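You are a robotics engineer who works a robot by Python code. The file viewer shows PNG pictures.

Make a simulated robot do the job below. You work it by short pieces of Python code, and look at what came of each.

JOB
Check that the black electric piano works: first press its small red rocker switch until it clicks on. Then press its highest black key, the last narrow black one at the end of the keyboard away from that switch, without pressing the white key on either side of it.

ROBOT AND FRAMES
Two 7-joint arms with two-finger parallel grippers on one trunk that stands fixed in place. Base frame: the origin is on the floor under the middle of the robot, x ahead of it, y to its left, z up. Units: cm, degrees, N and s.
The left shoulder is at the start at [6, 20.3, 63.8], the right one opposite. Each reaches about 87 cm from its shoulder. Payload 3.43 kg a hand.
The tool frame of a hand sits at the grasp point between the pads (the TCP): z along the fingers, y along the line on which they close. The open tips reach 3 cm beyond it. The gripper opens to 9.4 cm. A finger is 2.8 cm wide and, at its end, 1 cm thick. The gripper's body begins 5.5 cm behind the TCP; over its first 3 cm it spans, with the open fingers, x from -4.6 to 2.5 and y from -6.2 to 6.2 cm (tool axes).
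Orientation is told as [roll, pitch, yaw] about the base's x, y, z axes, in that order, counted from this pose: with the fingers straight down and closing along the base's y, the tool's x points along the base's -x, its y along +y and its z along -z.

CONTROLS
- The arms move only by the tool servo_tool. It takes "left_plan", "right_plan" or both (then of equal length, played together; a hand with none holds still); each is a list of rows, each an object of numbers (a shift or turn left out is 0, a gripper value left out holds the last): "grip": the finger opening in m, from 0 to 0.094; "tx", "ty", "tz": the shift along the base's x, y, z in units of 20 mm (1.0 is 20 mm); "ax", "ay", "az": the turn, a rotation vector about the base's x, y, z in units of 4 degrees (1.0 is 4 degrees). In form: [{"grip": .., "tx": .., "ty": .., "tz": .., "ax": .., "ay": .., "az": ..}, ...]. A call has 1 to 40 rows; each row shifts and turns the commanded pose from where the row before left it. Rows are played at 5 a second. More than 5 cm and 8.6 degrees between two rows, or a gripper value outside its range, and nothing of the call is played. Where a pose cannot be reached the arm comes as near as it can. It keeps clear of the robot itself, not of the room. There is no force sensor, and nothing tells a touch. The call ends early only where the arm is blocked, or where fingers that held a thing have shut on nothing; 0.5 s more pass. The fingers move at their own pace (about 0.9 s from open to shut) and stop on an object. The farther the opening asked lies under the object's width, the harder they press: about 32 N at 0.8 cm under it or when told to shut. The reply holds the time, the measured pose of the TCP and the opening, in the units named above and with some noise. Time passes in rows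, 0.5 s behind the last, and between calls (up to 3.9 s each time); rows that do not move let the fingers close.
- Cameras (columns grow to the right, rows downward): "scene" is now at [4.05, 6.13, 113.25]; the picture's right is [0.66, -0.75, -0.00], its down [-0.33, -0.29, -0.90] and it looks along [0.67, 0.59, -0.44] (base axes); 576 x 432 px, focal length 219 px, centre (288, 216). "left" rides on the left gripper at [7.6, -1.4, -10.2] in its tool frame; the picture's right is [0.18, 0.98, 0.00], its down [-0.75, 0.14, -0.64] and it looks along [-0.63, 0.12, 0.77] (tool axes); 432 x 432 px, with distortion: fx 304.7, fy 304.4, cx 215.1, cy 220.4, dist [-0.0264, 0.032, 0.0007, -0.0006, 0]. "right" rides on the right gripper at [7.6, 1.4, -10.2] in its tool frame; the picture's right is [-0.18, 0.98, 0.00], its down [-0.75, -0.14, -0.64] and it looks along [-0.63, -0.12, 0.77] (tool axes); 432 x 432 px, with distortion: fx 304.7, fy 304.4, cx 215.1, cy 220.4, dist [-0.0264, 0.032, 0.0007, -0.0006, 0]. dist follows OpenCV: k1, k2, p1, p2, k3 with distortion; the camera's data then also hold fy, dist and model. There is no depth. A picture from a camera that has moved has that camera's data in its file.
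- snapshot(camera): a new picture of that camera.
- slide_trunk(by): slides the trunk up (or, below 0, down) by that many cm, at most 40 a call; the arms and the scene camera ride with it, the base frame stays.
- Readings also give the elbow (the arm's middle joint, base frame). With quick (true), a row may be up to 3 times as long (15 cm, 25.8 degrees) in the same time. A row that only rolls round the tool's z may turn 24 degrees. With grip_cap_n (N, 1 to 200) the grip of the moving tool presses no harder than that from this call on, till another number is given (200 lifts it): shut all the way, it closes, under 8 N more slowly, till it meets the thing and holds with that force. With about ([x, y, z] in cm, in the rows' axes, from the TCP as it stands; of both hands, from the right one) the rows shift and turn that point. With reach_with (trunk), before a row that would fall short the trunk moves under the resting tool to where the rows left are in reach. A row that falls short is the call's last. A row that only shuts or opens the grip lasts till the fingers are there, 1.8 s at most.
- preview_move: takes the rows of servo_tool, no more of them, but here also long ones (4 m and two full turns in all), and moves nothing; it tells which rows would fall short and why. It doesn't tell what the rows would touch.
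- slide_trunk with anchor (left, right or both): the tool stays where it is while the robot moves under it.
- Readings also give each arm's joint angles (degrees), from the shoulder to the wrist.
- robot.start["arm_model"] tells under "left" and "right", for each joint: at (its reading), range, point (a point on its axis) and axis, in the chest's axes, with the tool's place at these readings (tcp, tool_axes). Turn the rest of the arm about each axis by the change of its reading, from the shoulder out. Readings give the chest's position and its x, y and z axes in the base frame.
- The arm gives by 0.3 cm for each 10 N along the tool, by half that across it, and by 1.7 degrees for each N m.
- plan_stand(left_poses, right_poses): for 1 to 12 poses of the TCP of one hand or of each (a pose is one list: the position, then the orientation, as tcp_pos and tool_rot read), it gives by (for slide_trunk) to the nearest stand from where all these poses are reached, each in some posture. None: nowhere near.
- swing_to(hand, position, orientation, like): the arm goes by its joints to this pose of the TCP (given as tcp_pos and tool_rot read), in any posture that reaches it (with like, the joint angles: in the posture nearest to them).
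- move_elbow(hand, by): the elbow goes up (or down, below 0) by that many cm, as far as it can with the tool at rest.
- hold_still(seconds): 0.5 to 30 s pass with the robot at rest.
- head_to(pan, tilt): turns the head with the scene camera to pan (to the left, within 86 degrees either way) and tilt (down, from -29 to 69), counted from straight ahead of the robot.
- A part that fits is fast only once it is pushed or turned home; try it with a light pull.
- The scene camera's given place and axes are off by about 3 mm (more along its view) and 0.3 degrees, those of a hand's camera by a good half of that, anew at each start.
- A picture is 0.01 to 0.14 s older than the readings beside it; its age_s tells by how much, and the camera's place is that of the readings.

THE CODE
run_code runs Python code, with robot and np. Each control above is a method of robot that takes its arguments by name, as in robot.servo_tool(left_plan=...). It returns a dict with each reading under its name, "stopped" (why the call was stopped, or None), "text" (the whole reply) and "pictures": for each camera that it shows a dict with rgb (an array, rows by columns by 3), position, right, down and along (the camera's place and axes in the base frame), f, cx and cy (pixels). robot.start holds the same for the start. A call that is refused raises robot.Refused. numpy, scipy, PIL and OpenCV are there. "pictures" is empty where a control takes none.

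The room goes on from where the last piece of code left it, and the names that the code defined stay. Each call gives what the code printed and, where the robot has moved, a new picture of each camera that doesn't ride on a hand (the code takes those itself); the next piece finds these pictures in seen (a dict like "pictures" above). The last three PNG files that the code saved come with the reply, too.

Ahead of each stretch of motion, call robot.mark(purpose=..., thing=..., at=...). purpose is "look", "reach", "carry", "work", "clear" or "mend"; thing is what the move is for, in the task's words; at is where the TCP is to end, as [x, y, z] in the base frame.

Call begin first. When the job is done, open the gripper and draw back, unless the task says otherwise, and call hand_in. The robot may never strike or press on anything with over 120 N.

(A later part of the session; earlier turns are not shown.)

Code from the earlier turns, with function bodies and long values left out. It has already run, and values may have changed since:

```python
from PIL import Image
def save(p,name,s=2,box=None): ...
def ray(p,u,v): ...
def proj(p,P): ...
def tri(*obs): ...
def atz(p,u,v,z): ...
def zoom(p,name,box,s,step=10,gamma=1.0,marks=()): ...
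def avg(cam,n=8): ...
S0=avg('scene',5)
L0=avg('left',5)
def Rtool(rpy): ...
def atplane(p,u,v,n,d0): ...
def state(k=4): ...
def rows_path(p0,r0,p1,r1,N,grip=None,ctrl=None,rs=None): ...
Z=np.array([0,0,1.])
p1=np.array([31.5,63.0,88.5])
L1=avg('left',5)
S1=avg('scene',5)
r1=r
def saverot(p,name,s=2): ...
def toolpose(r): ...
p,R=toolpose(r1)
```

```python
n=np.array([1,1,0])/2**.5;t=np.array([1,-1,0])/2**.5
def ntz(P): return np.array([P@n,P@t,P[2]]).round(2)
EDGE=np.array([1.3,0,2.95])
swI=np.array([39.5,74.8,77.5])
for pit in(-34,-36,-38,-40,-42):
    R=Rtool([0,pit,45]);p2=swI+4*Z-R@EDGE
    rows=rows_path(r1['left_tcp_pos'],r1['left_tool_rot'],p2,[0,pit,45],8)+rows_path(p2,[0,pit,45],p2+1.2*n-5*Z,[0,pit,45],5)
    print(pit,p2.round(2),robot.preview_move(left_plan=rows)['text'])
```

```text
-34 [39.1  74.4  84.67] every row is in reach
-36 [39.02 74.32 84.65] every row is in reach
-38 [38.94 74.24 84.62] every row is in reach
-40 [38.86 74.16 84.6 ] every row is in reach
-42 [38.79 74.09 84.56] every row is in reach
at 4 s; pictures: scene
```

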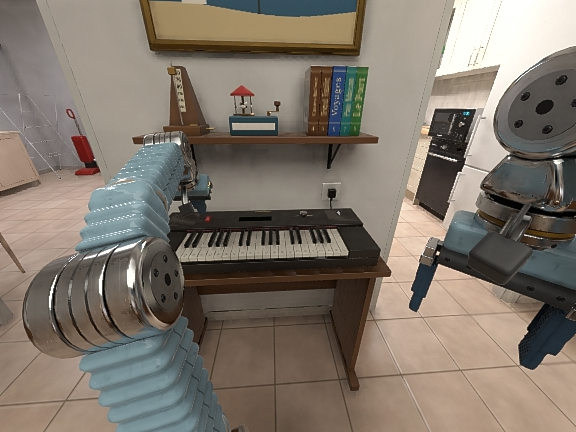

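```python
rot2=[0,-36,45];R=Rtool(rot2);p2=swI+3.8*Z-R@EDGE
rows=rows_path(p1,[0,-34,45],p2,rot2,8)
robot.mark(purpose='reach',thing='red rocker switch',at=p2.tolist())
r2=robot.servo_tool(left_plan=rows);print(p2,r2['text'])
L2=avg('left',6)
saverot(L2,'l.png')
u,v=proj(L2,swI).round().astype(int);print(u,v)
zoom(L2,'l2.png',(u-50,max(v-50,0),u+50,v+40),10,gamma=.75)
zoom(L2,'l3.png',(0,0,432,200),3,step=20,gamma=.7)
```

```text
[39.01758036 74.31758036 84.45072096] time: 6.2
left_tcp_pos: [38.92, 74.25, 84.65]
left_tool_rot: [0.1, -36.0, 45.2]
left_width: 0.0
left_joint angles: [59.2, 15.3, 14.0, 45.6, -13.0, 68.1, -8.1]
left_elbow: [12.87, 41.04, 90.27]
right_tcp_pos: [31.13, 1.66, 93.22]
right_tool_rot: [-0.1, 0.1, 0.0]
right_width: 9.39
right_joint angles: [-54.4, 18.8, 3.0, 62.6, -12.8, 115.2, 53.6]
right_elbow: [14.27, -19.72, 97.32]
left joints allow a turn about the tool's z of: [170.0, -180.0]
trunk travel left (down, up): [-19.3, 5.7]
chest position: [0.05, 0.14, 63.68]
chest axes: [[1.0, 0.0, -0.0016], [0.0, 1.0, -0.0018], [0.0016, 0.0018, 1.0]]
head pan, tilt: [41.2, 26.3]
228 76
at 6 s; pictures: scene, l.png, l2.png, l3.png
```

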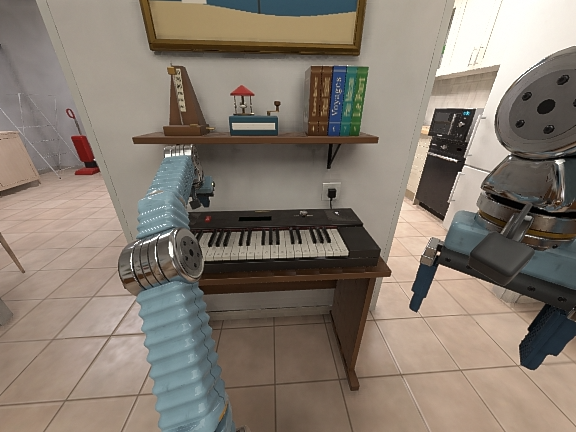

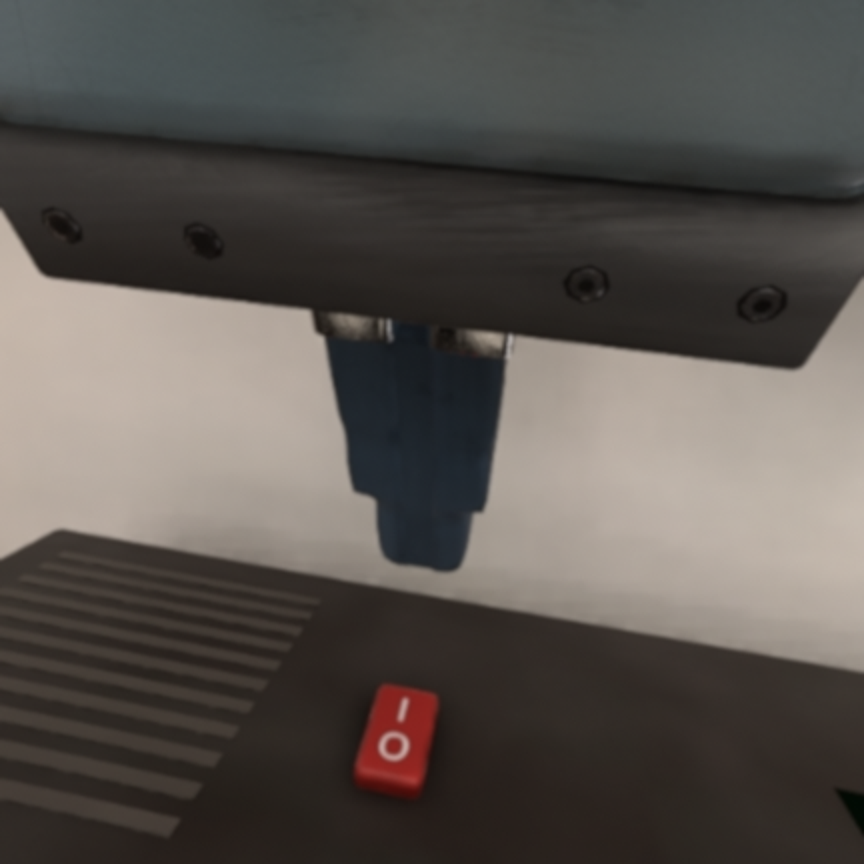

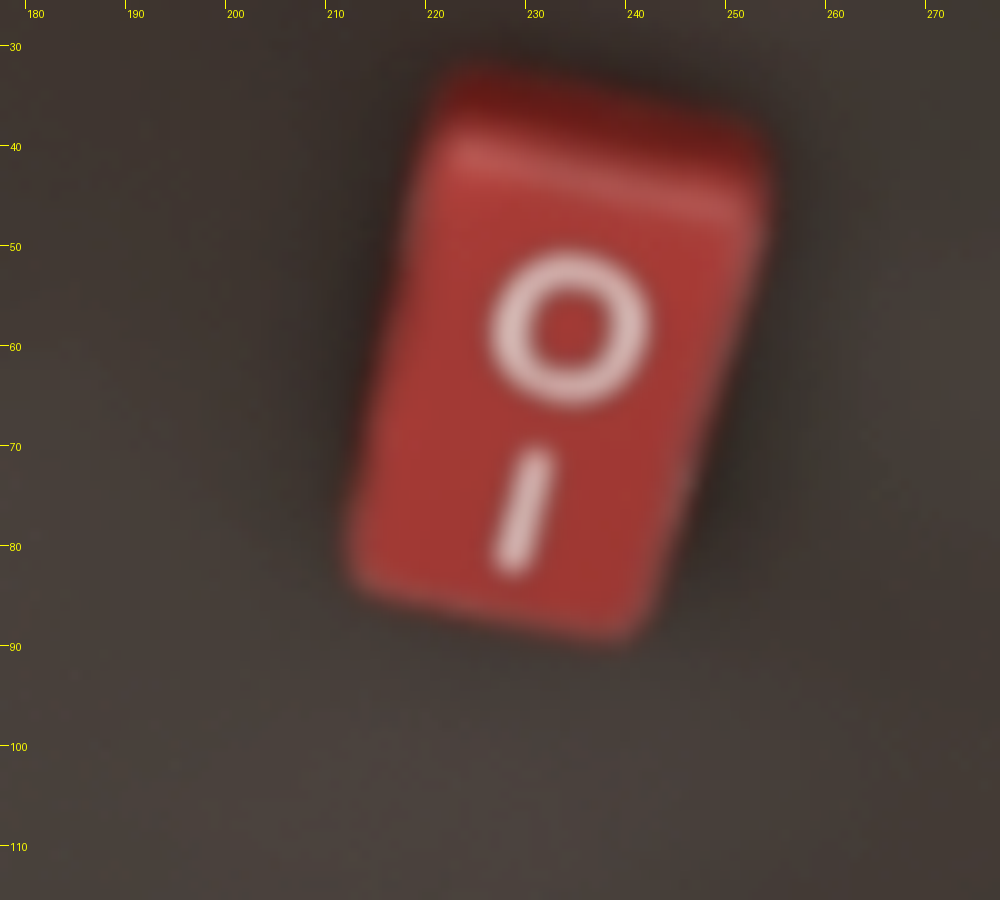

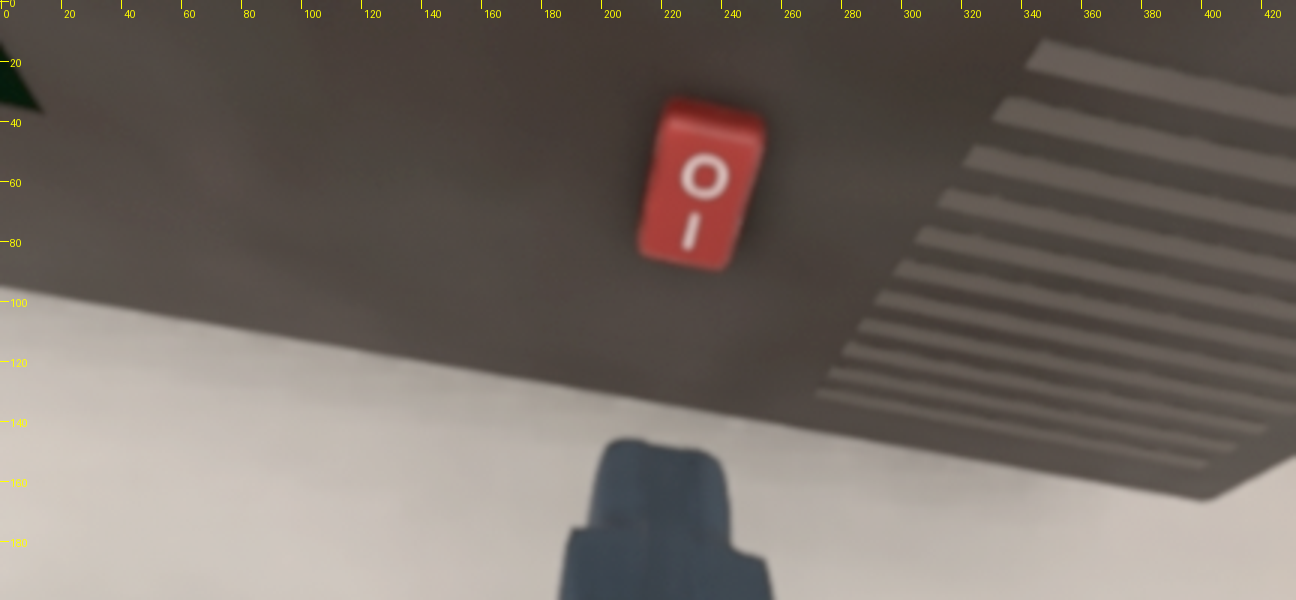

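```python
for k,a,b in [('O',(237,141),(234.5,58.3)),('Inear',(235.2,145.3),(231.3,70)),('nearL',(246.7,135.3),(253.5,46)),('nearR',(230.2,132.2),(221.5,39.3)),('nearbot',(238.5,130),(238.5,34.5)),('disp',(122.7,127.7),(14,37)),('grille near',(288,127.3),(344,17)),('grille far',(259,170),(272,130)),('grille far2',(339,183),(402,154.3)),('corner',(343.5,189.3),(402,166.5))]:
    P,e=tri((L1,*a),(L2,*b));print(k,ntz(P),e)
print(ntz(L1['position']),ntz(L2['position']))
for z in (76.5,77,77.5,78):
    print(z,'Ifar',ntz(atz(L2,228.5,83,z)),'farend',ntz(atz(L2,227,88,z)),'O',ntz(atz(L2,234.5,58.3,z)),'near top',ntz(atz(L2,237.5,42,z)),'w',np.linalg.norm(atz(L2,220,43,z)-atz(L2,254,49,z)).round(2),np.linalg.norm(atz(L2,212,80,z)-atz(L2,243,85.5,z)).round(2))
p,R=toolpose(r2);print(ntz(p+R@EDGE))
```

```text
O [ 79.89 -25.03  77.27] [0.06, 0.06]
Inear [ 80.64 -25.03  77.31] [0.06, 0.06]
nearL [ 79.42 -25.82  76.78] [0.05, 0.05]
nearR [ 79.62 -24.27  76.62] [0.07, 0.07]
nearbot [ 79.34 -25.01  76.41] [0.08, 0.08]
disp [ 82.58 -13.77  76.36] [0.01, 0.01]
grille near [ 77.01 -28.94  76.83] [0.05, 0.05]
grille far [ 85.67 -28.88  76.98] [0.06, 0.06]
grille far2 [ 85.58 -38.63  77.  ] [0.05, 0.05]
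corner [ 87.94 -40.6   76.57] [0.05, 0.05]
[ 54.67 -20.7   92.76] [ 67.88 -23.49  88.43]
76.5 Ifar [ 82.58 -25.26  76.5 ] farend [ 83.02 -25.26  76.5 ] O [ 80.69 -25.2   76.5 ] near top [ 79.66 -25.12  76.5 ] w 1.68 1.8
77 Ifar [ 81.97 -25.19  77.  ] farend [ 82.39 -25.19  77.  ] O [ 80.16 -25.13  77.  ] near top [ 79.17 -25.05  77.  ] w 1.61 1.72
77.5 Ifar [ 81.35 -25.11  77.5 ] farend [ 81.75 -25.11  77.5 ] O [ 79.62 -25.06  77.5 ] near top [ 78.67 -24.98  77.5 ] w 1.54 1.65
78 Ifar [ 80.73 -25.04  78.  ] farend [ 81.12 -25.04  78.  ] O [ 79.08 -24.98  78.  ] near top [ 78.18 -24.92  78.  ] w 1.47 1.57
[ 80.71 -24.99  81.5 ]
at 6 s; pictures: none, as the robot has not moved
```

```python
def W(a,b,c): return a*n+b*t+c*Z
def edge(r):
    p,R=toolpose(r);return p+R@EDGE
def shift(d,N,purpose,thing,r,hold=0):
    p=np.array(r['left_tcp_pos'])
    rows=rows_path(p,[0,0,0],p+d,[0,0,0],N)+[dict(tx=0.0)]*hold
    robot.mark(purpose=purpose,thing=thing,at=(p+d).round(2).tolist())
    q=robot.servo_tool(left_plan=rows)
    print(q['stopped'],'aim',ntz(edge(r)+d),'edge',ntz(edge(q)),q['left_tool_rot'],q['left_joint angles'])
    return q
r3=shift(W(81.05,-25.05,78.6)-edge(r2),4,'reach','red rocker switch',r2)
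L3=avg('left',6)
zoom(L3,'l2.png',(175,70,275,170),10,gamma=.75)
```

```text
None aim [ 81.05 -25.05  78.6 ] edge [ 81.09 -25.17  78.55] [0.1, -36.0, 45.2] [60.7, 13.7, 13.4, 53.5, -11.8, 61.6, -8.2]
at 7 s; pictures: scene, l2.png
```

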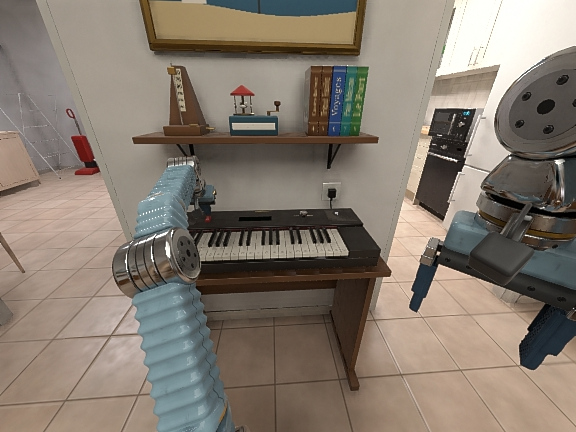

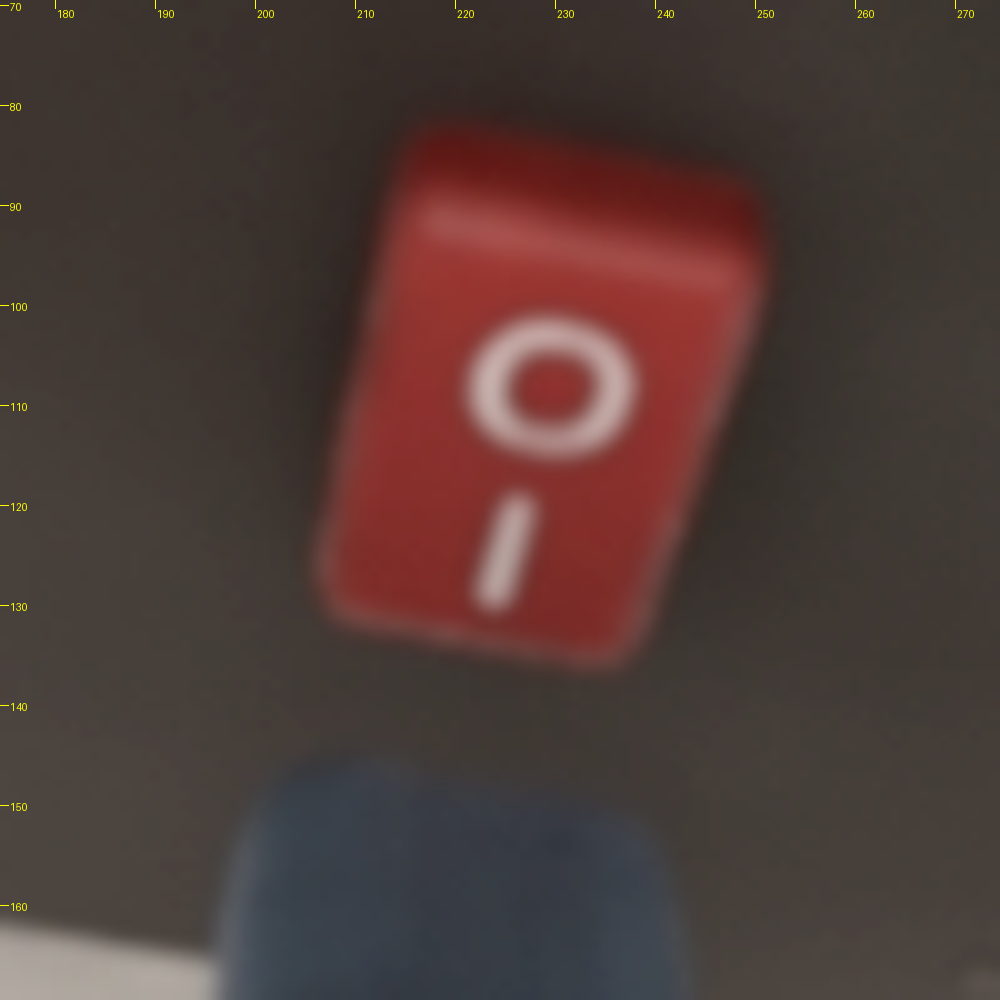

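```python
for k,a,b in [('O',(234.5,58.3),(229.7,108.2)),('Inear',(231.3,70),(226.5,118.5)),('Ifar',(228.5,83),(223.5,130.7)),('farend',(226,87.7),(221,134.3)),('near hl',(236.5,43.3),(232,94)),('nearbot',(238.5,34.5),(234,84))]:
    P,e=tri((L2,*a),(L3,*b));print(k,ntz(P),e)
print(ntz(tri((L1,237,141),(L2,234.5,58.3),(L3,229.7,108.2))[0]))
print(ntz(L2['position']),ntz(L3['position']),L2['along'],L3['along'])
ps=[robot.snapshot(camera='left')['pictures']['left'] for _ in range(5)]
for q in ps:print(q['position'],q['along'])
```

```text
O [ 79.15 -25.    77.94] [0.0, 0.0]
Inear [ 79.81 -25.    78.01] [0.01, 0.01]
Ifar [ 80.4  -25.    78.27] [0.0, 0.0]
farend [ 80.84 -24.96  78.21] [0.0, 0.0]
near hl [ 78.58 -24.94  77.68] [0.01, 0.01]
nearbot [ 78.57 -24.98  77.2 ] [0.01, 0.01]
[ 79.82 -25.05  77.37]
[ 67.88 -23.49  88.43] [ 68.19 -23.53  85.64] [ 0.5928  0.7663 -0.248 ] [ 0.5932  0.7655 -0.2489]
[31.58 64.86 85.64] [ 0.5932  0.7655 -0.2489]
[31.58 64.86 85.64] [ 0.5932  0.7655 -0.2489]
[31.58 64.86 85.64] [ 0.5932  0.7655 -0.2489]
[31.58 64.86 85.64] [ 0.5932  0.7655 -0.2489]
[31.58 64.86 85.64] [ 0.5932  0.7655 -0.2489]
at 7 s; pictures: none, as the robot has not moved
```

```python
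r4=shift(W(-0.1,0.05,-1.6),4,'work','red rocker switch',r3)
L4=avg('left',6);S4=avg('scene',4)
zoom(L4,'l2.png',(175,80,275,180),10,gamma=.75)
saverot(L4,'l.png')
zoom(S4,'s.png',(180,185,380,275),6,gamma=.7)
```

```text
None aim [ 80.99 -25.12  76.95] edge [ 80.89 -24.97  77.54] [0.2, -36.6, 45.1] [61.4, 12.6, 13.2, 57.8, -11.1, 58.0, -8.3]
at 9 s; pictures: scene, l2.png, l.png, s.png
```

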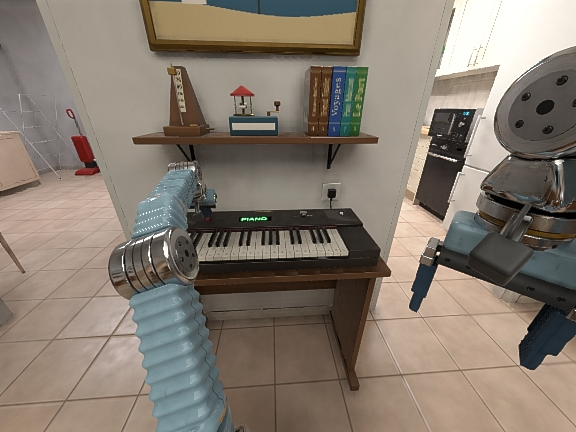

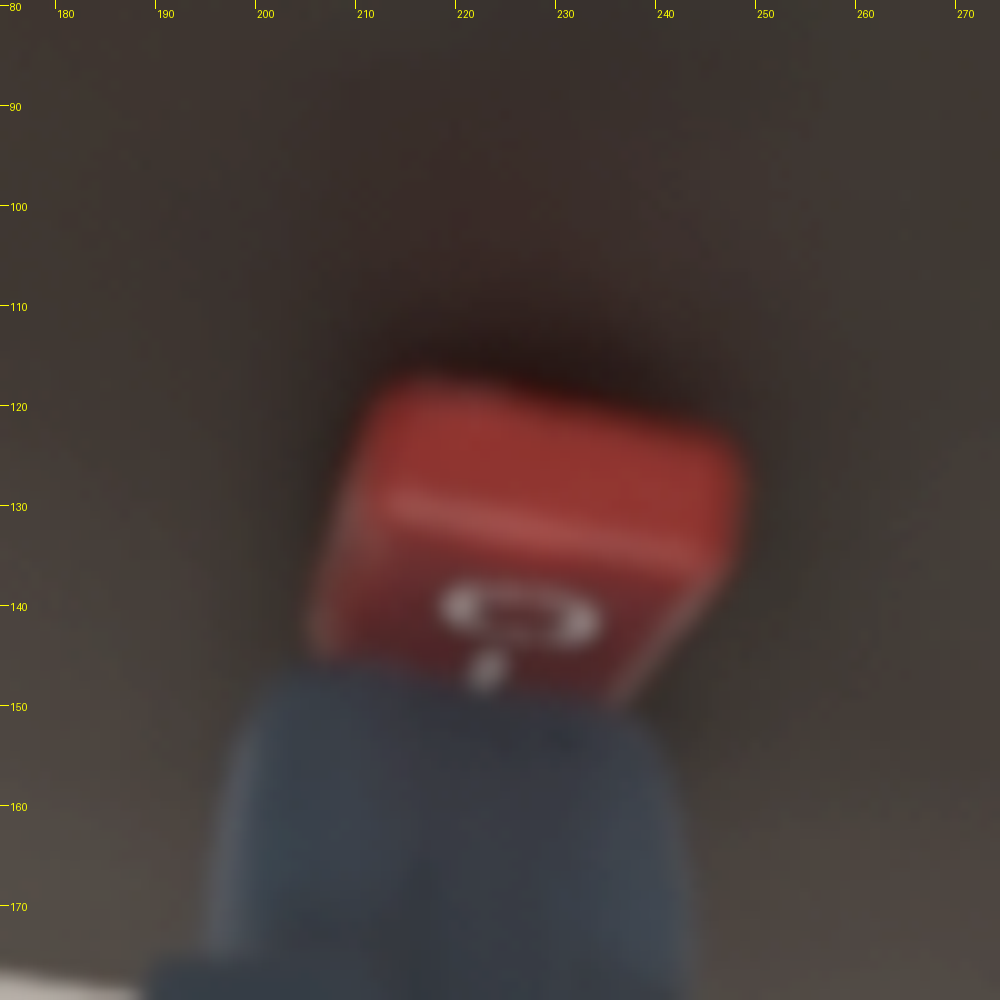

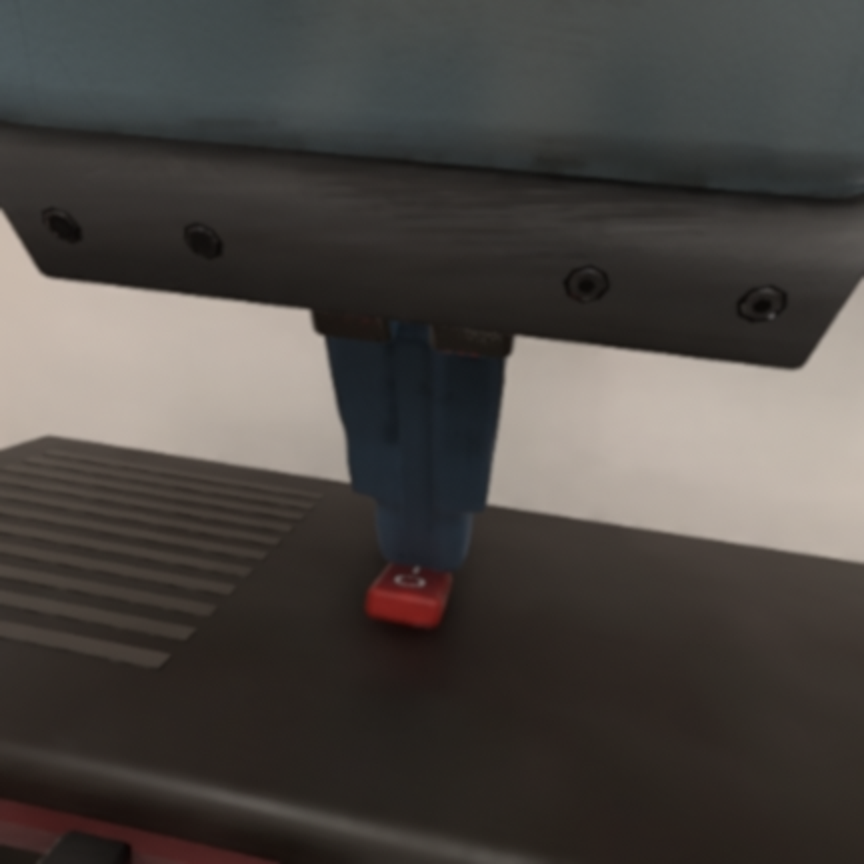

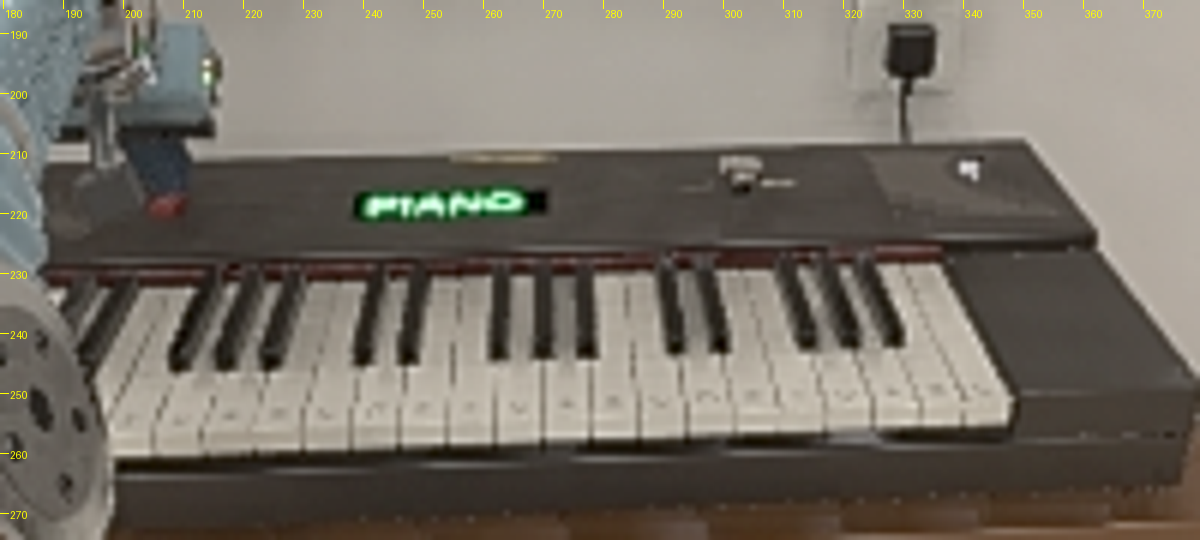

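```python
for z in (74.7,75.1):
    print(z,'G3',ntz(atz(L0,189.5,254,z)),'A2',ntz(atz(L0,282.7,207,z)),'A#2 front base',ntz(atz(L0,289,232,z)),'C#2 front base',ntz(atz(L0,382.5,188.5,z)),'rear',ntz(atz(L0,419.7,228,z)),ntz(atz(L1,116,53,z)))
    print(' pitch',np.linalg.norm(atz(L0,406.7,146,z)-atz(L0,265.7,216,z)))
print(ntz(atz(S0,328.3,239,76.3)),ntz(atz(S0,277.2,241,76.3)))
key=W(66.3,14.7,76.1)
for pit in(-18,-20,-22,-25):
    rot5=[0,pit,45];R=Rtool(rot5)
    p5=key-8*t-2.5*n+5.5*Z-R@EDGE
    p4=np.array(r4['left_tcp_pos'])
    rows=rows_path(p4,rot2,p5,rot5,17,ctrl=[p4+8*Z-1*n,p5-12*t+2*Z+1*n],rs=lambda s:s*s*(3-2*s))
    rows2=rows_path(p5,rot5,key+2*Z-R@EDGE,rot5,6)+rows_path(key+2*Z,rot5,key-1.2*Z,rot5,4)
    print(pit,p5,robot.preview_move(left_plan=rows+rows2)['text'])
```

```text
74.7 G3 [61.4  12.93 74.7 ] A2 [61.27 -1.11 74.7 ] A#2 front base [6.535e+01 1.000e-02 7.470e+01] C#2 front base [ 65.28 -11.7   74.7 ] rear [ 74.04 -13.95  74.7 ] [ 74.67 -14.04  74.7 ]
 pitch 16.40968861942975
75.1 G3 [61.09 12.65 75.1 ] A2 [60.96 -1.19 75.1 ] A#2 front base [64.98 -0.08 75.1 ] C#2 front base [ 64.91 -11.64  75.1 ] rear [ 73.55 -13.86  75.1 ] [ 74.23 -14.18  75.1 ]
 pitch 16.18201343913937
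[64.5  14.96 76.3 ] [64.42 -1.04 76.3 ]
-18 [50.0806775  40.60544664 84.80733882] every row is in reach
-20 [50.00138796 40.52615709 84.81671942] every row is in reach
-22 [49.92191522 40.44668435 84.82218094] every row is in reach
-25 [49.80257447 40.3273436  84.82301171] every row is in reach
at 9 s; pictures: scene
```

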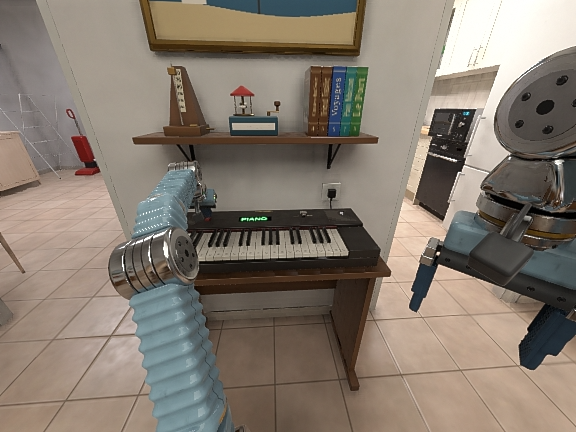

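```python
key=W(67.5,16.2,76.2)
rot5=[0,-20,45];R=Rtool(rot5)
p5=W(66.3,8.2,81.7)-R@EDGE
rows=rows_path(p4,rot2,p5,rot5,17,ctrl=[p4+8*Z-0.5*n,p5-12*t+3*Z+1*n],rs=lambda s:s*s*(3-2*s))
rows2=rows_path(p5,rot5,key+2*Z-R@EDGE,rot5,6)+rows_path(key+2*Z,rot5,key-1.2*Z,rot5,4)
pv=robot.preview_move(left_plan=rows+rows2)['text'];print(pv);assert pv.startswith('every')
robot.mark(purpose='reach',thing='highest black key',at=p5.round(2).tolist())
r5=robot.servo_tool(left_plan=rows);print(p5,r5['text'],ntz(edge(r5)))
L5=avg('left',6)
saverot(L5,'l.png')
zoom(L5,'l3.png',(0,0,432,270),3,step=20,gamma=.7,marks=[proj(L5,key)])
```

```text
every row is in reach
[52.82981508 41.23326387 84.91671942] time: 12.3
left_tcp_pos: [52.91, 41.14, 84.29]
left_tool_rot: [-0.1, -20.2, 45.3]
left_width: 0.0
left_joint angles: [22.4, 14.9, 29.3, 63.7, -42.1, 89.0, 43.2]
left_elbow: [17.62, 34.05, 93.43]
right_tcp_pos: [31.13, 1.67, 93.22]
right_tool_rot: [-0.1, 0.1, 0.0]
right_width: 9.39
right_joint angles: [-54.5, 18.9, 3.0, 62.5, -12.9, 115.3, 53.7]
right_elbow: [14.44, -19.81, 97.16]
left joints allow a turn about the tool's z of: [220.0, -130.0]
trunk travel left (down, up): [-19.3, 5.7]
chest position: [0.07, 0.1, 63.67]
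chest axes: [[1.0, 0.0, -0.0019], [0.0, 1.0, -0.0011], [0.0019, 0.0011, 1.0]]
head pan, tilt: [41.2, 26.3] [66.3   8.33 81.07]
at 12 s; pictures: scene, l.png, l3.png
```

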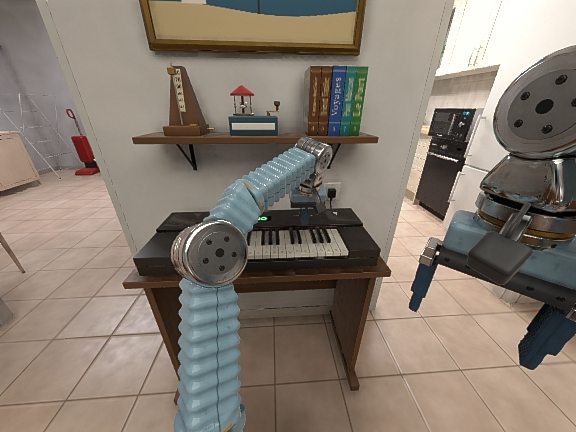

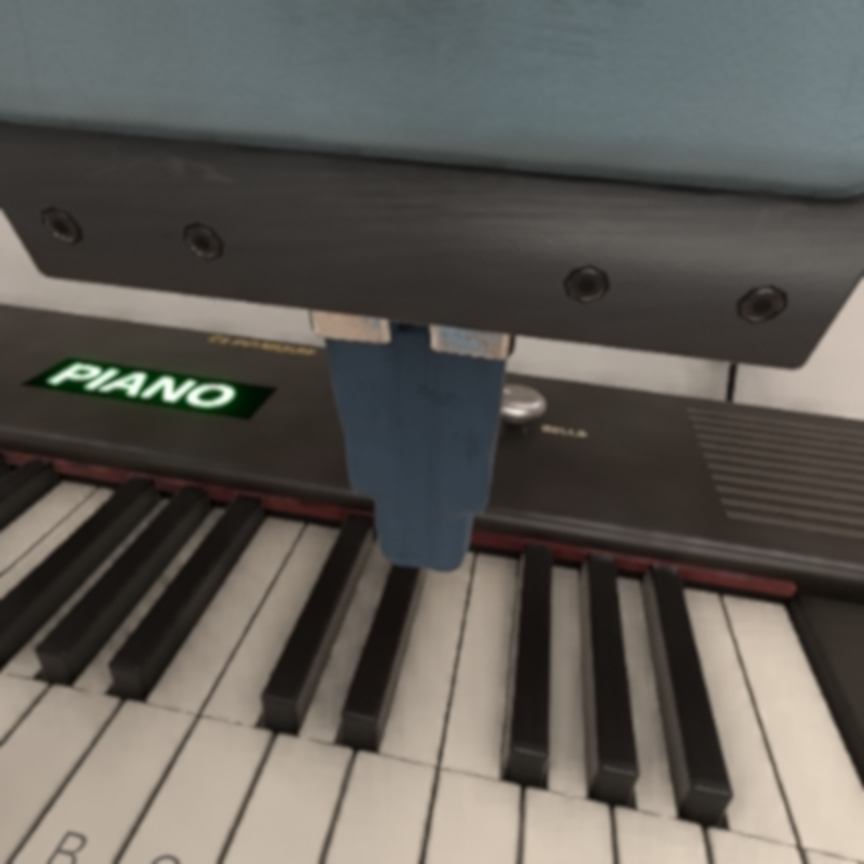

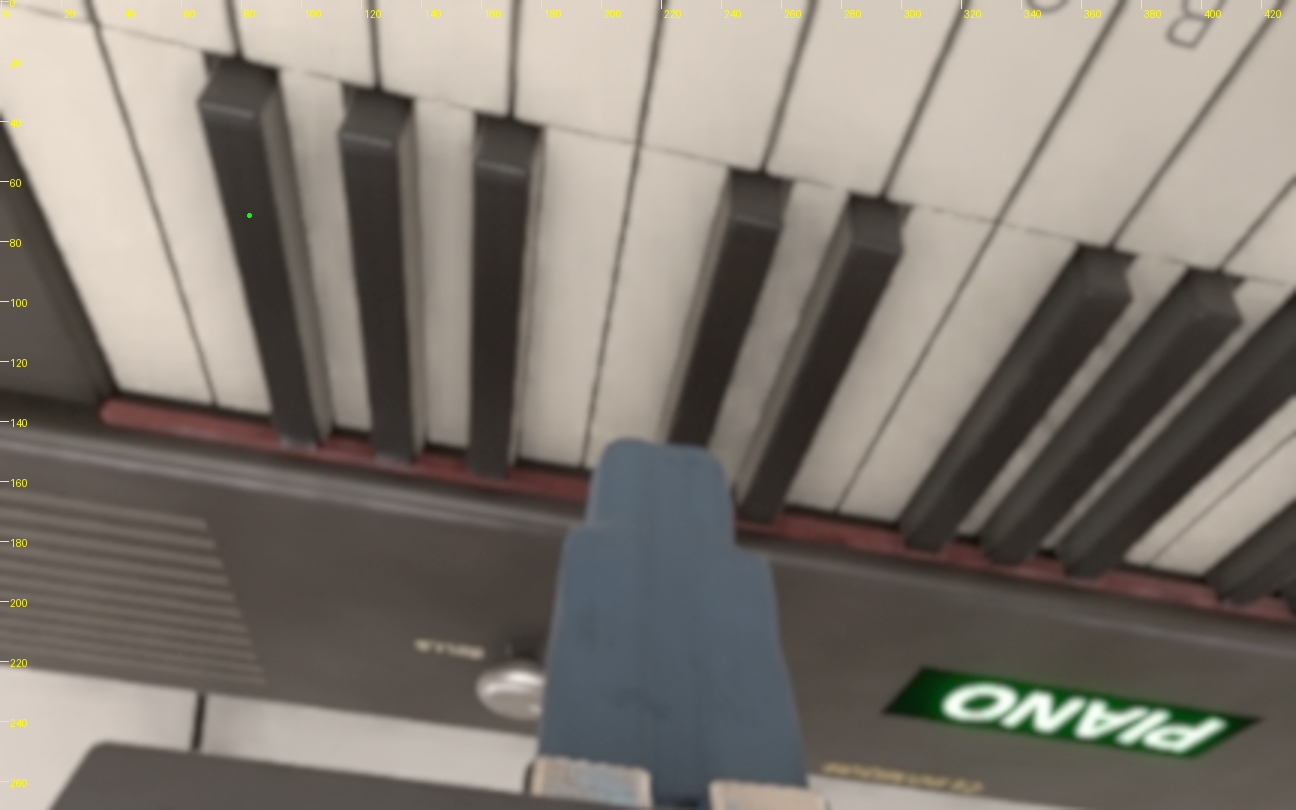

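```python
r6=shift(W(67.6,16.2,78.2)-edge(r5),7,'reach','highest black key',r5)
L6=avg('left',6)
zoom(L6,'l3.png',(0,0,432,270),3,step=20,gamma=.7,marks=[proj(L6,key)])
zoom(L5,'l.png',(15,0,225,165),6,gamma=.6)
zoom(L6,'l2.png',(150,45,390,215),5,gamma=.6)
```

```text
None aim [67.6 16.2 78.2] edge [67.71 16.2  78.36] [-0.1, -20.2, 45.3] [12.9, 26.5, 28.2, 55.1, -48.4, 90.7, 49.3]
at 14 s; pictures: scene, l3.png, l.png, l2.png
```

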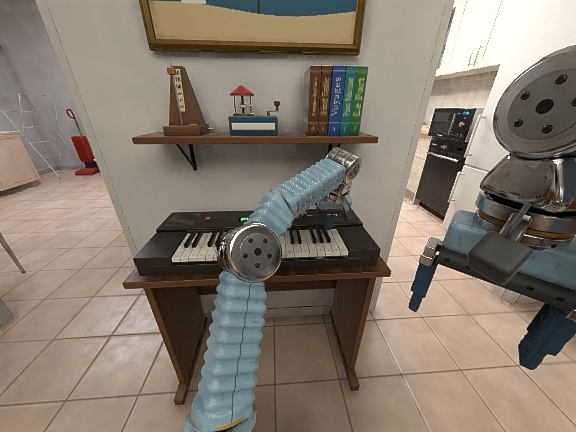

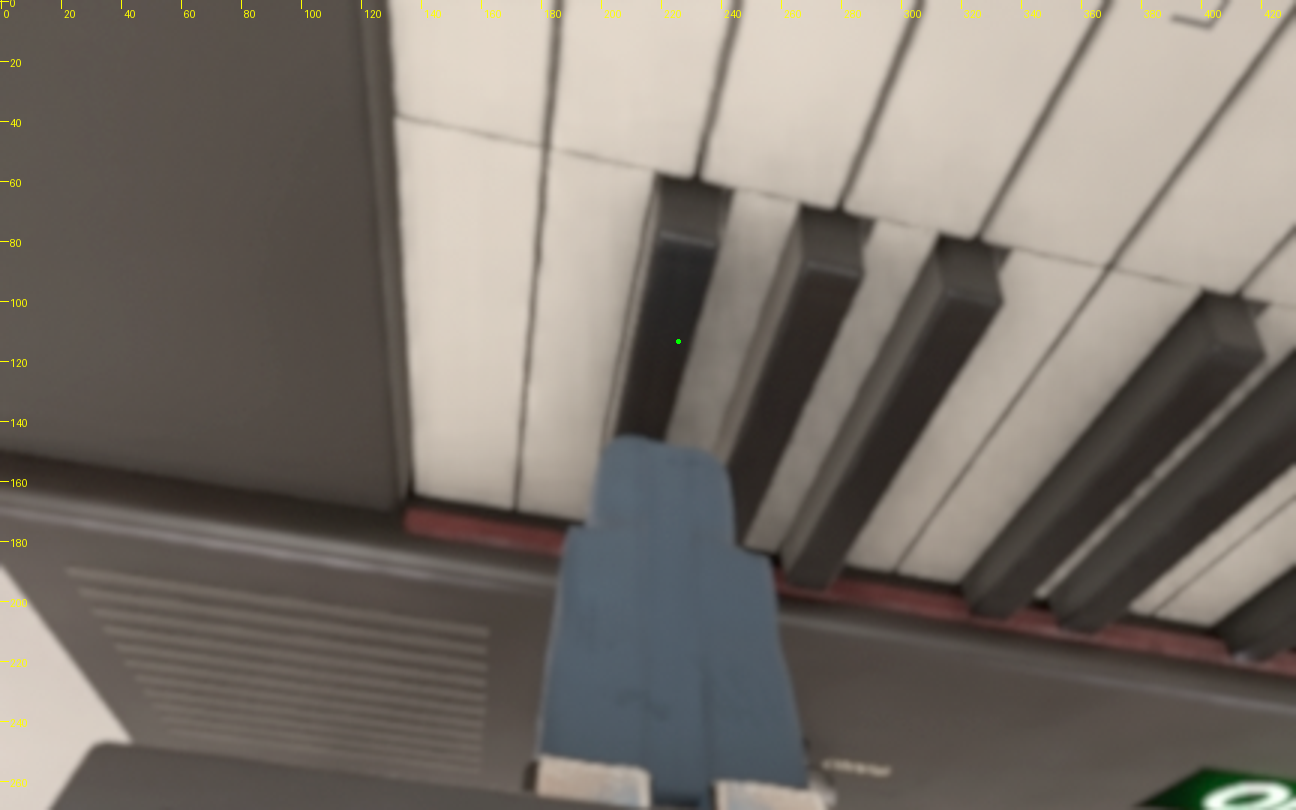

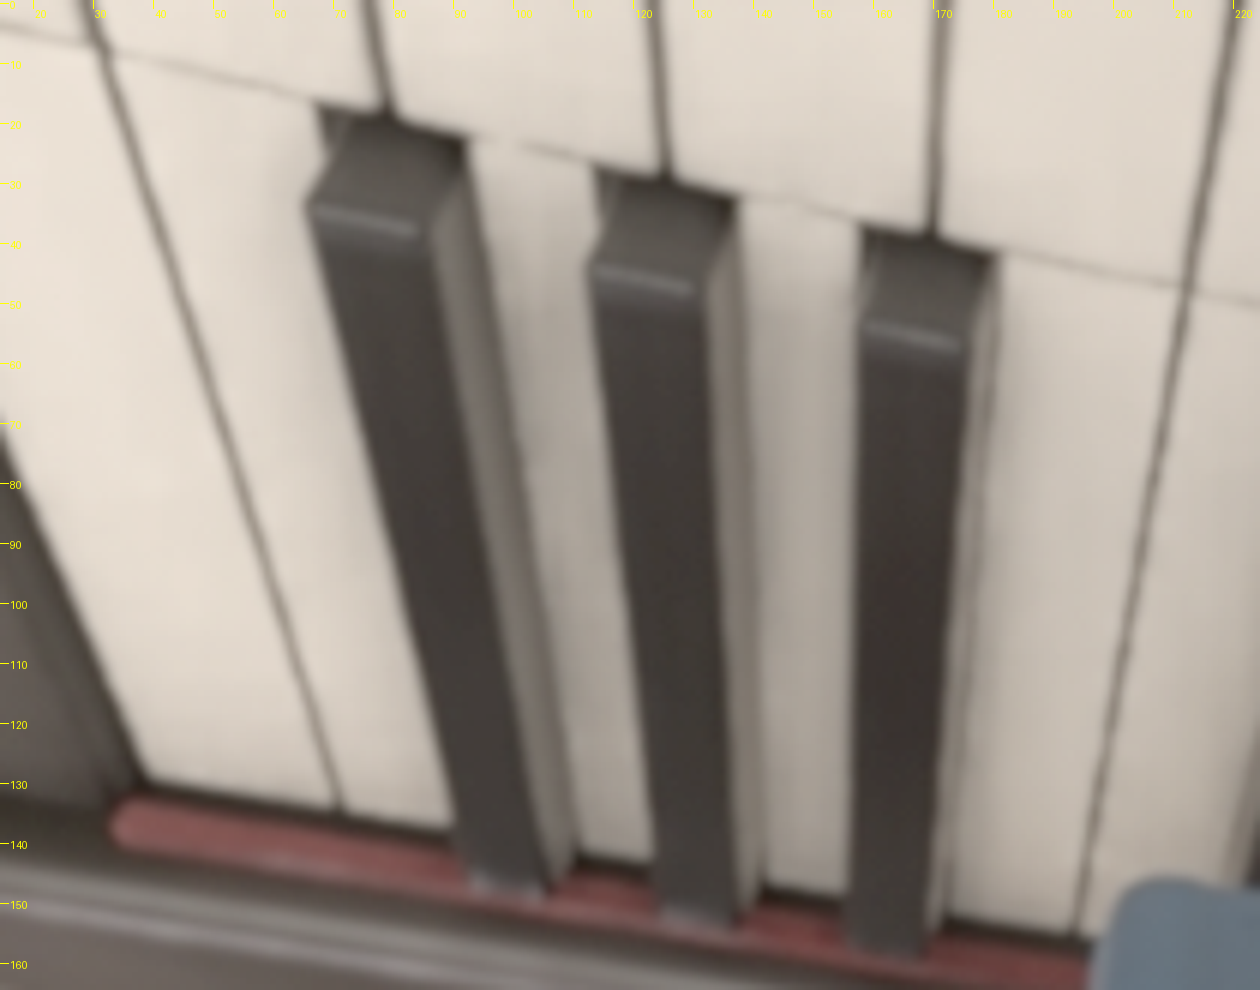

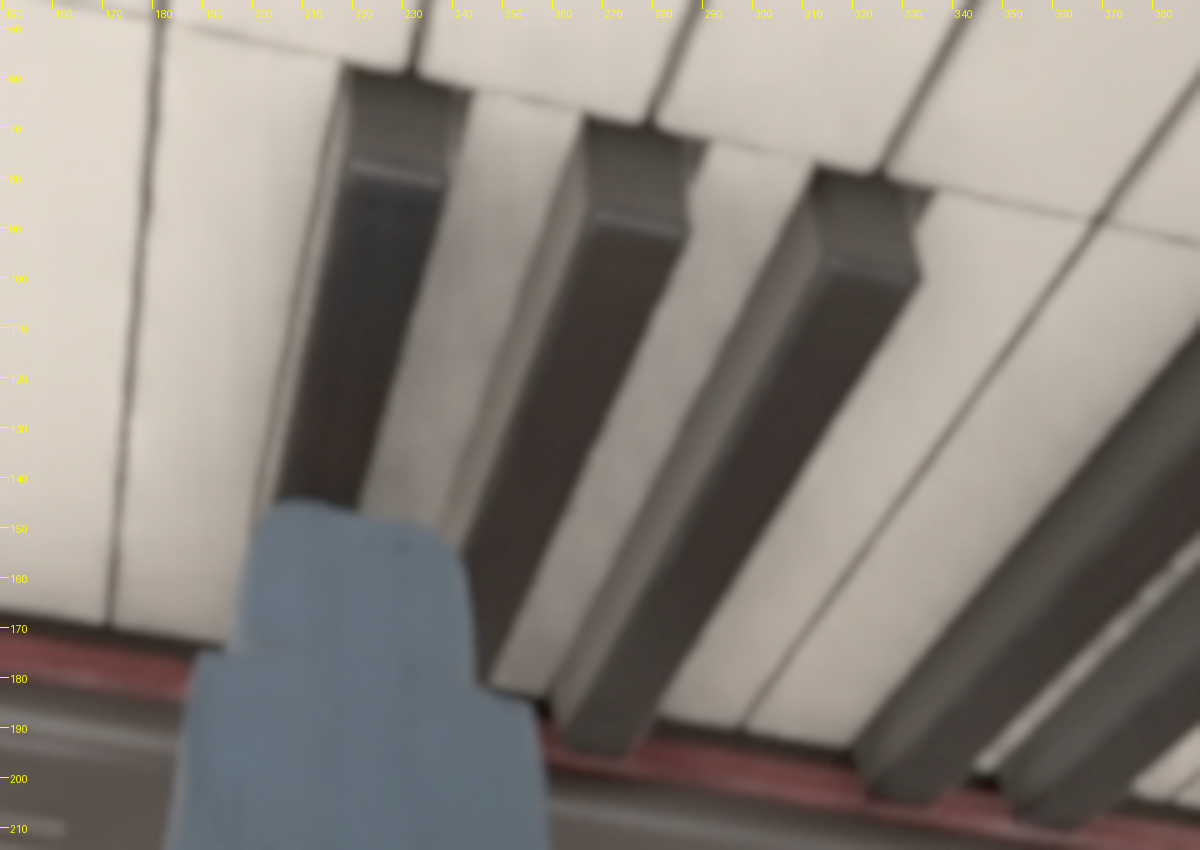

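```python
for k,a,b in [('BC x',(31.7,7.8),(180.8,48.8)),('AB',(79,19),(232,59.3)),('GA',(125.4,29),(279.5,69.5)),('FG',(169.8,38.5),(325.3,79.3)),('EF x',(212.3,47.7),(369.3,88.3)),('BC rear',(71.3,134.7),(171.3,170)),('EF rear',(194,155.5),(298,190.7)),('A# top',(75.5,36),(228.7,79)),('G# top',(121.6,45.8),(277.3,89)),('F# top',(166.5,55.3),(324,98.5)),('F# rear',(162,158.5),(268.5,195.3))]:
    P,e=tri((L5,*a),(L6,*b));print(k,ntz(P),e)
print(ntz(L5['position']),ntz(L6['position']))
for L,r in((L2,r2),(L3,r3),(L4,r4),(L5,r5),(L6,r6)):
    p,R=toolpose(r);print((R.T@(L['position']-p)).round(2),proj(L,edge(r)).round(1))
```

```text
BC x [65.65 18.81 74.56] [0.03, 0.03]
AB [65.51 16.38 74.79] [0.01, 0.01]
GA [65.55 14.03 74.71] [0.02, 0.02]
FG [65.57 11.66 74.67] [0.02, 0.02]
EF x [65.57  9.3  74.64] [0.01, 0.01]
BC rear [74.37 18.74 74.82] [0.03, 0.03]
EF rear [74.43  9.28 74.77] [0.02, 0.02]
A# top [65.93 16.4  75.66] [0.03, 0.03]
G# top [65.9  14.05 75.7 ] [0.03, 0.03]
F# top [65.91 11.68 75.69] [0.02, 0.02]
F# rear [74.21 11.68 75.8 ] [0.01, 0.01]
[55.81  9.78 91.39] [57.16 17.78 88.53]
[  7.6   -1.43 -10.2 ] [220.5 145.5]
[  7.57  -1.57 -10.37] [223.8 144. ]
[  7.69  -1.51 -10.04] [221.5 149.5]
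[  7.59  -1.42 -10.36] [220.5 144.7]
[  7.69  -1.55 -10.23] [222.6 148. ]
at 14 s; pictures: none, as the robot has not moved
```

```python
S6=avg('scene',4)
p=np.array(r6['left_tcp_pos']);d=W(0.9,0.15,-3.05)
rows=rows_path(p,[0,0,0],p+d,[0,0,0],6,ctrl=[p+W(0.9,0.15,-0.6),p+W(0.9,0.15,-1.8)])
robot.mark(purpose='work',thing='highest black key',at=(p+d).round(2).tolist())
r7=robot.servo_tool(left_plan=rows);print(r7['stopped'],ntz(edge(r7)),r7['left_tool_rot'])
L7=avg('left',6);S7=avg('scene',4);print(ntz(L7['position']))
zoom(L7,'l3.png',(0,0,432,300),3,step=20,gamma=.7)
zoom(L7,'l2.png',(160,60,340,190),7,gamma=.6)
zoom(S7,'s.png',(180,185,380,275),6,gamma=.7)
```

```text
None [68.53 16.23 75.4 ] [-0.2, -20.2, 45.3]
[58.19 17.71 85.47]
at 15 s; pictures: scene, l3.png, l2.png, s.png
```

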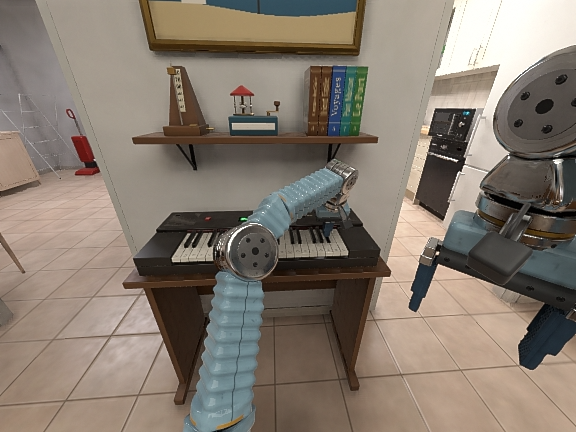

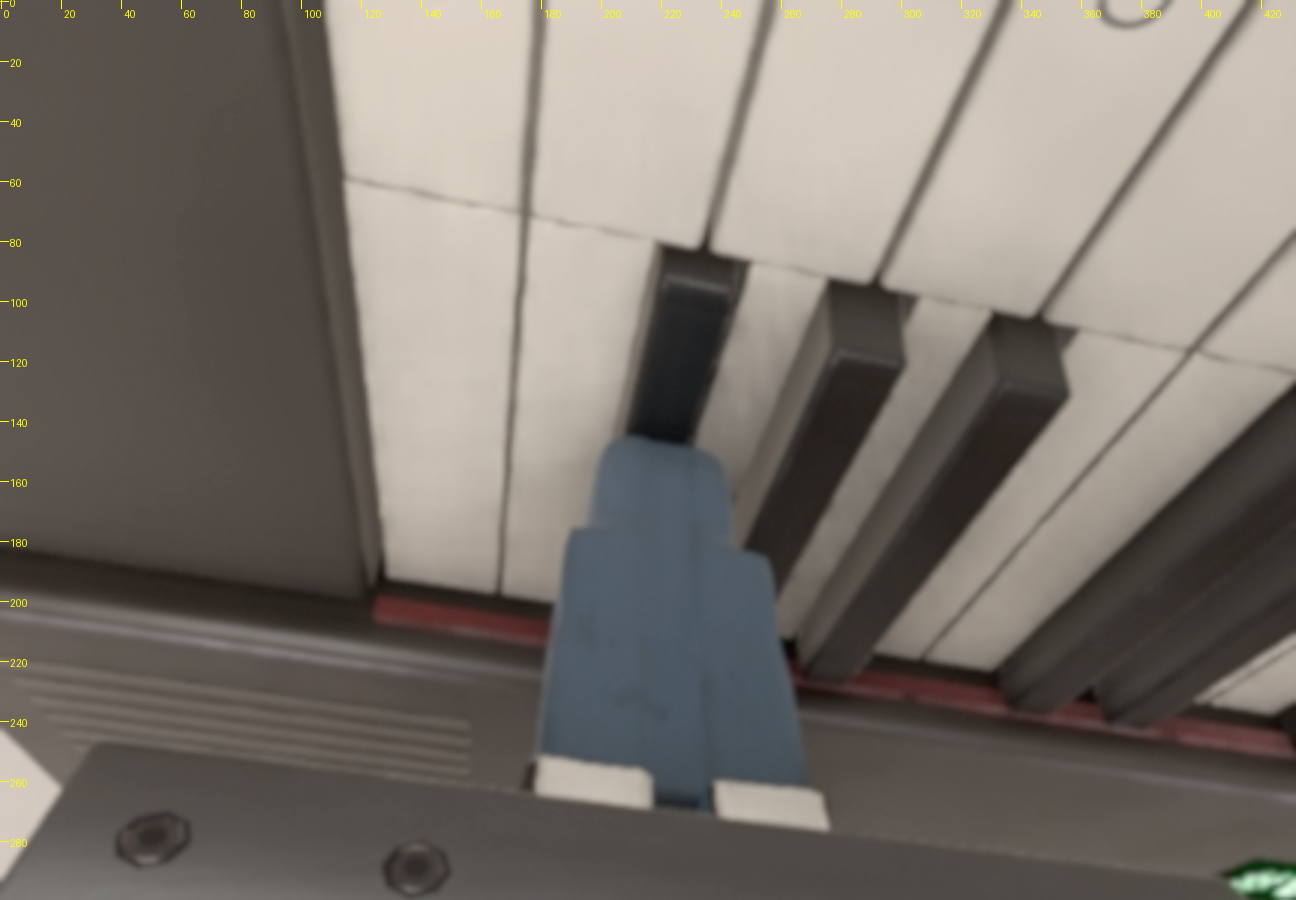

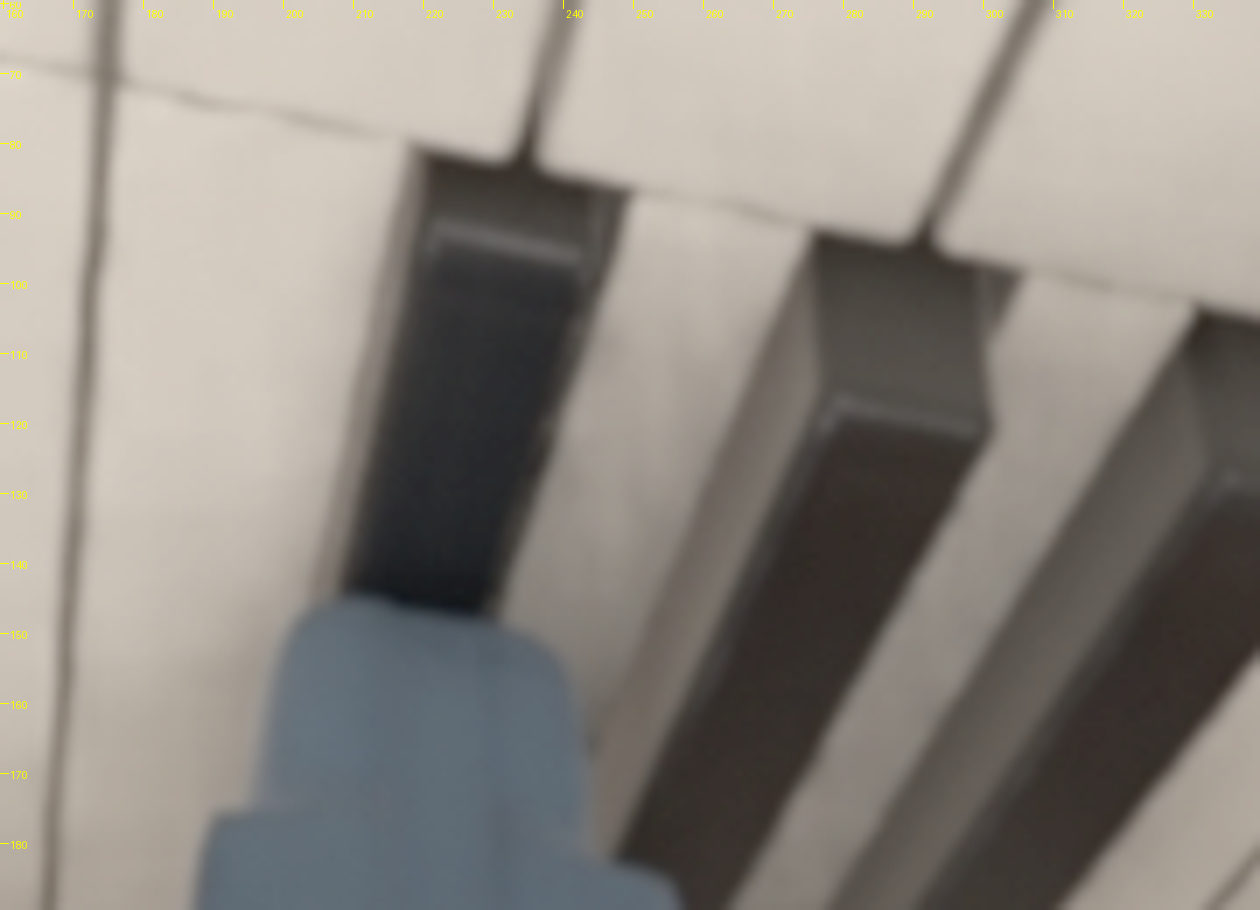

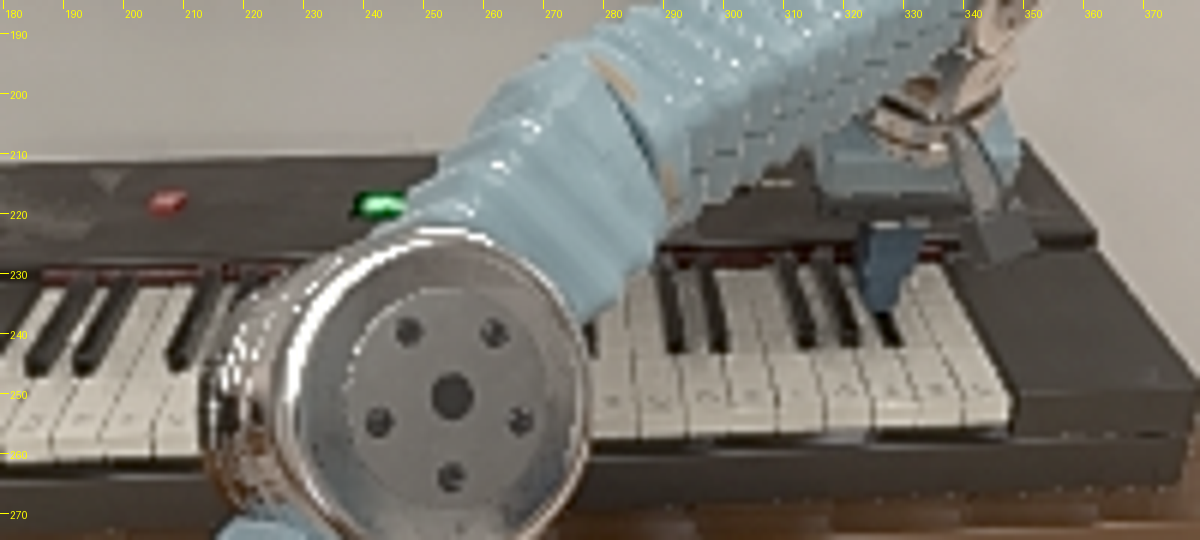

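```python
nn=ntz(atz(L7,289,119,75.7))[0]
print(nn,'A# top',ntz(atplane(L7,232,94.5,n,nn)),'white',ntz(atz(L7,234.3,83,74.7)),ntz(atz(L7,291,94.8,74.7)))
zoom(L7,'a.png',(372,270,432,320),12)
zoom(L6,'b.png',(372,240,432,290),12)
zoom(S7,'c.png',(232,208,262,228),18);zoom(S6,'d.png',(232,208,262,228),18)
im=Image.new('RGB',(1440,960))
for f,xy in(('b.png',(0,0)),('a.png',(720,0)),('d.png',(0,600)),('c.png',(720,600))):im.paste(Image.open(f),xy)
import os
for f in 'abcd':os.remove(f+'.png')
im.save('cmp.png')
```

```text
66.07 A# top [66.07 16.33 74.91] white [65.69 16.34 74.7 ] [65.69 13.98 74.7 ]
at 15 s; pictures: cmp.png
```

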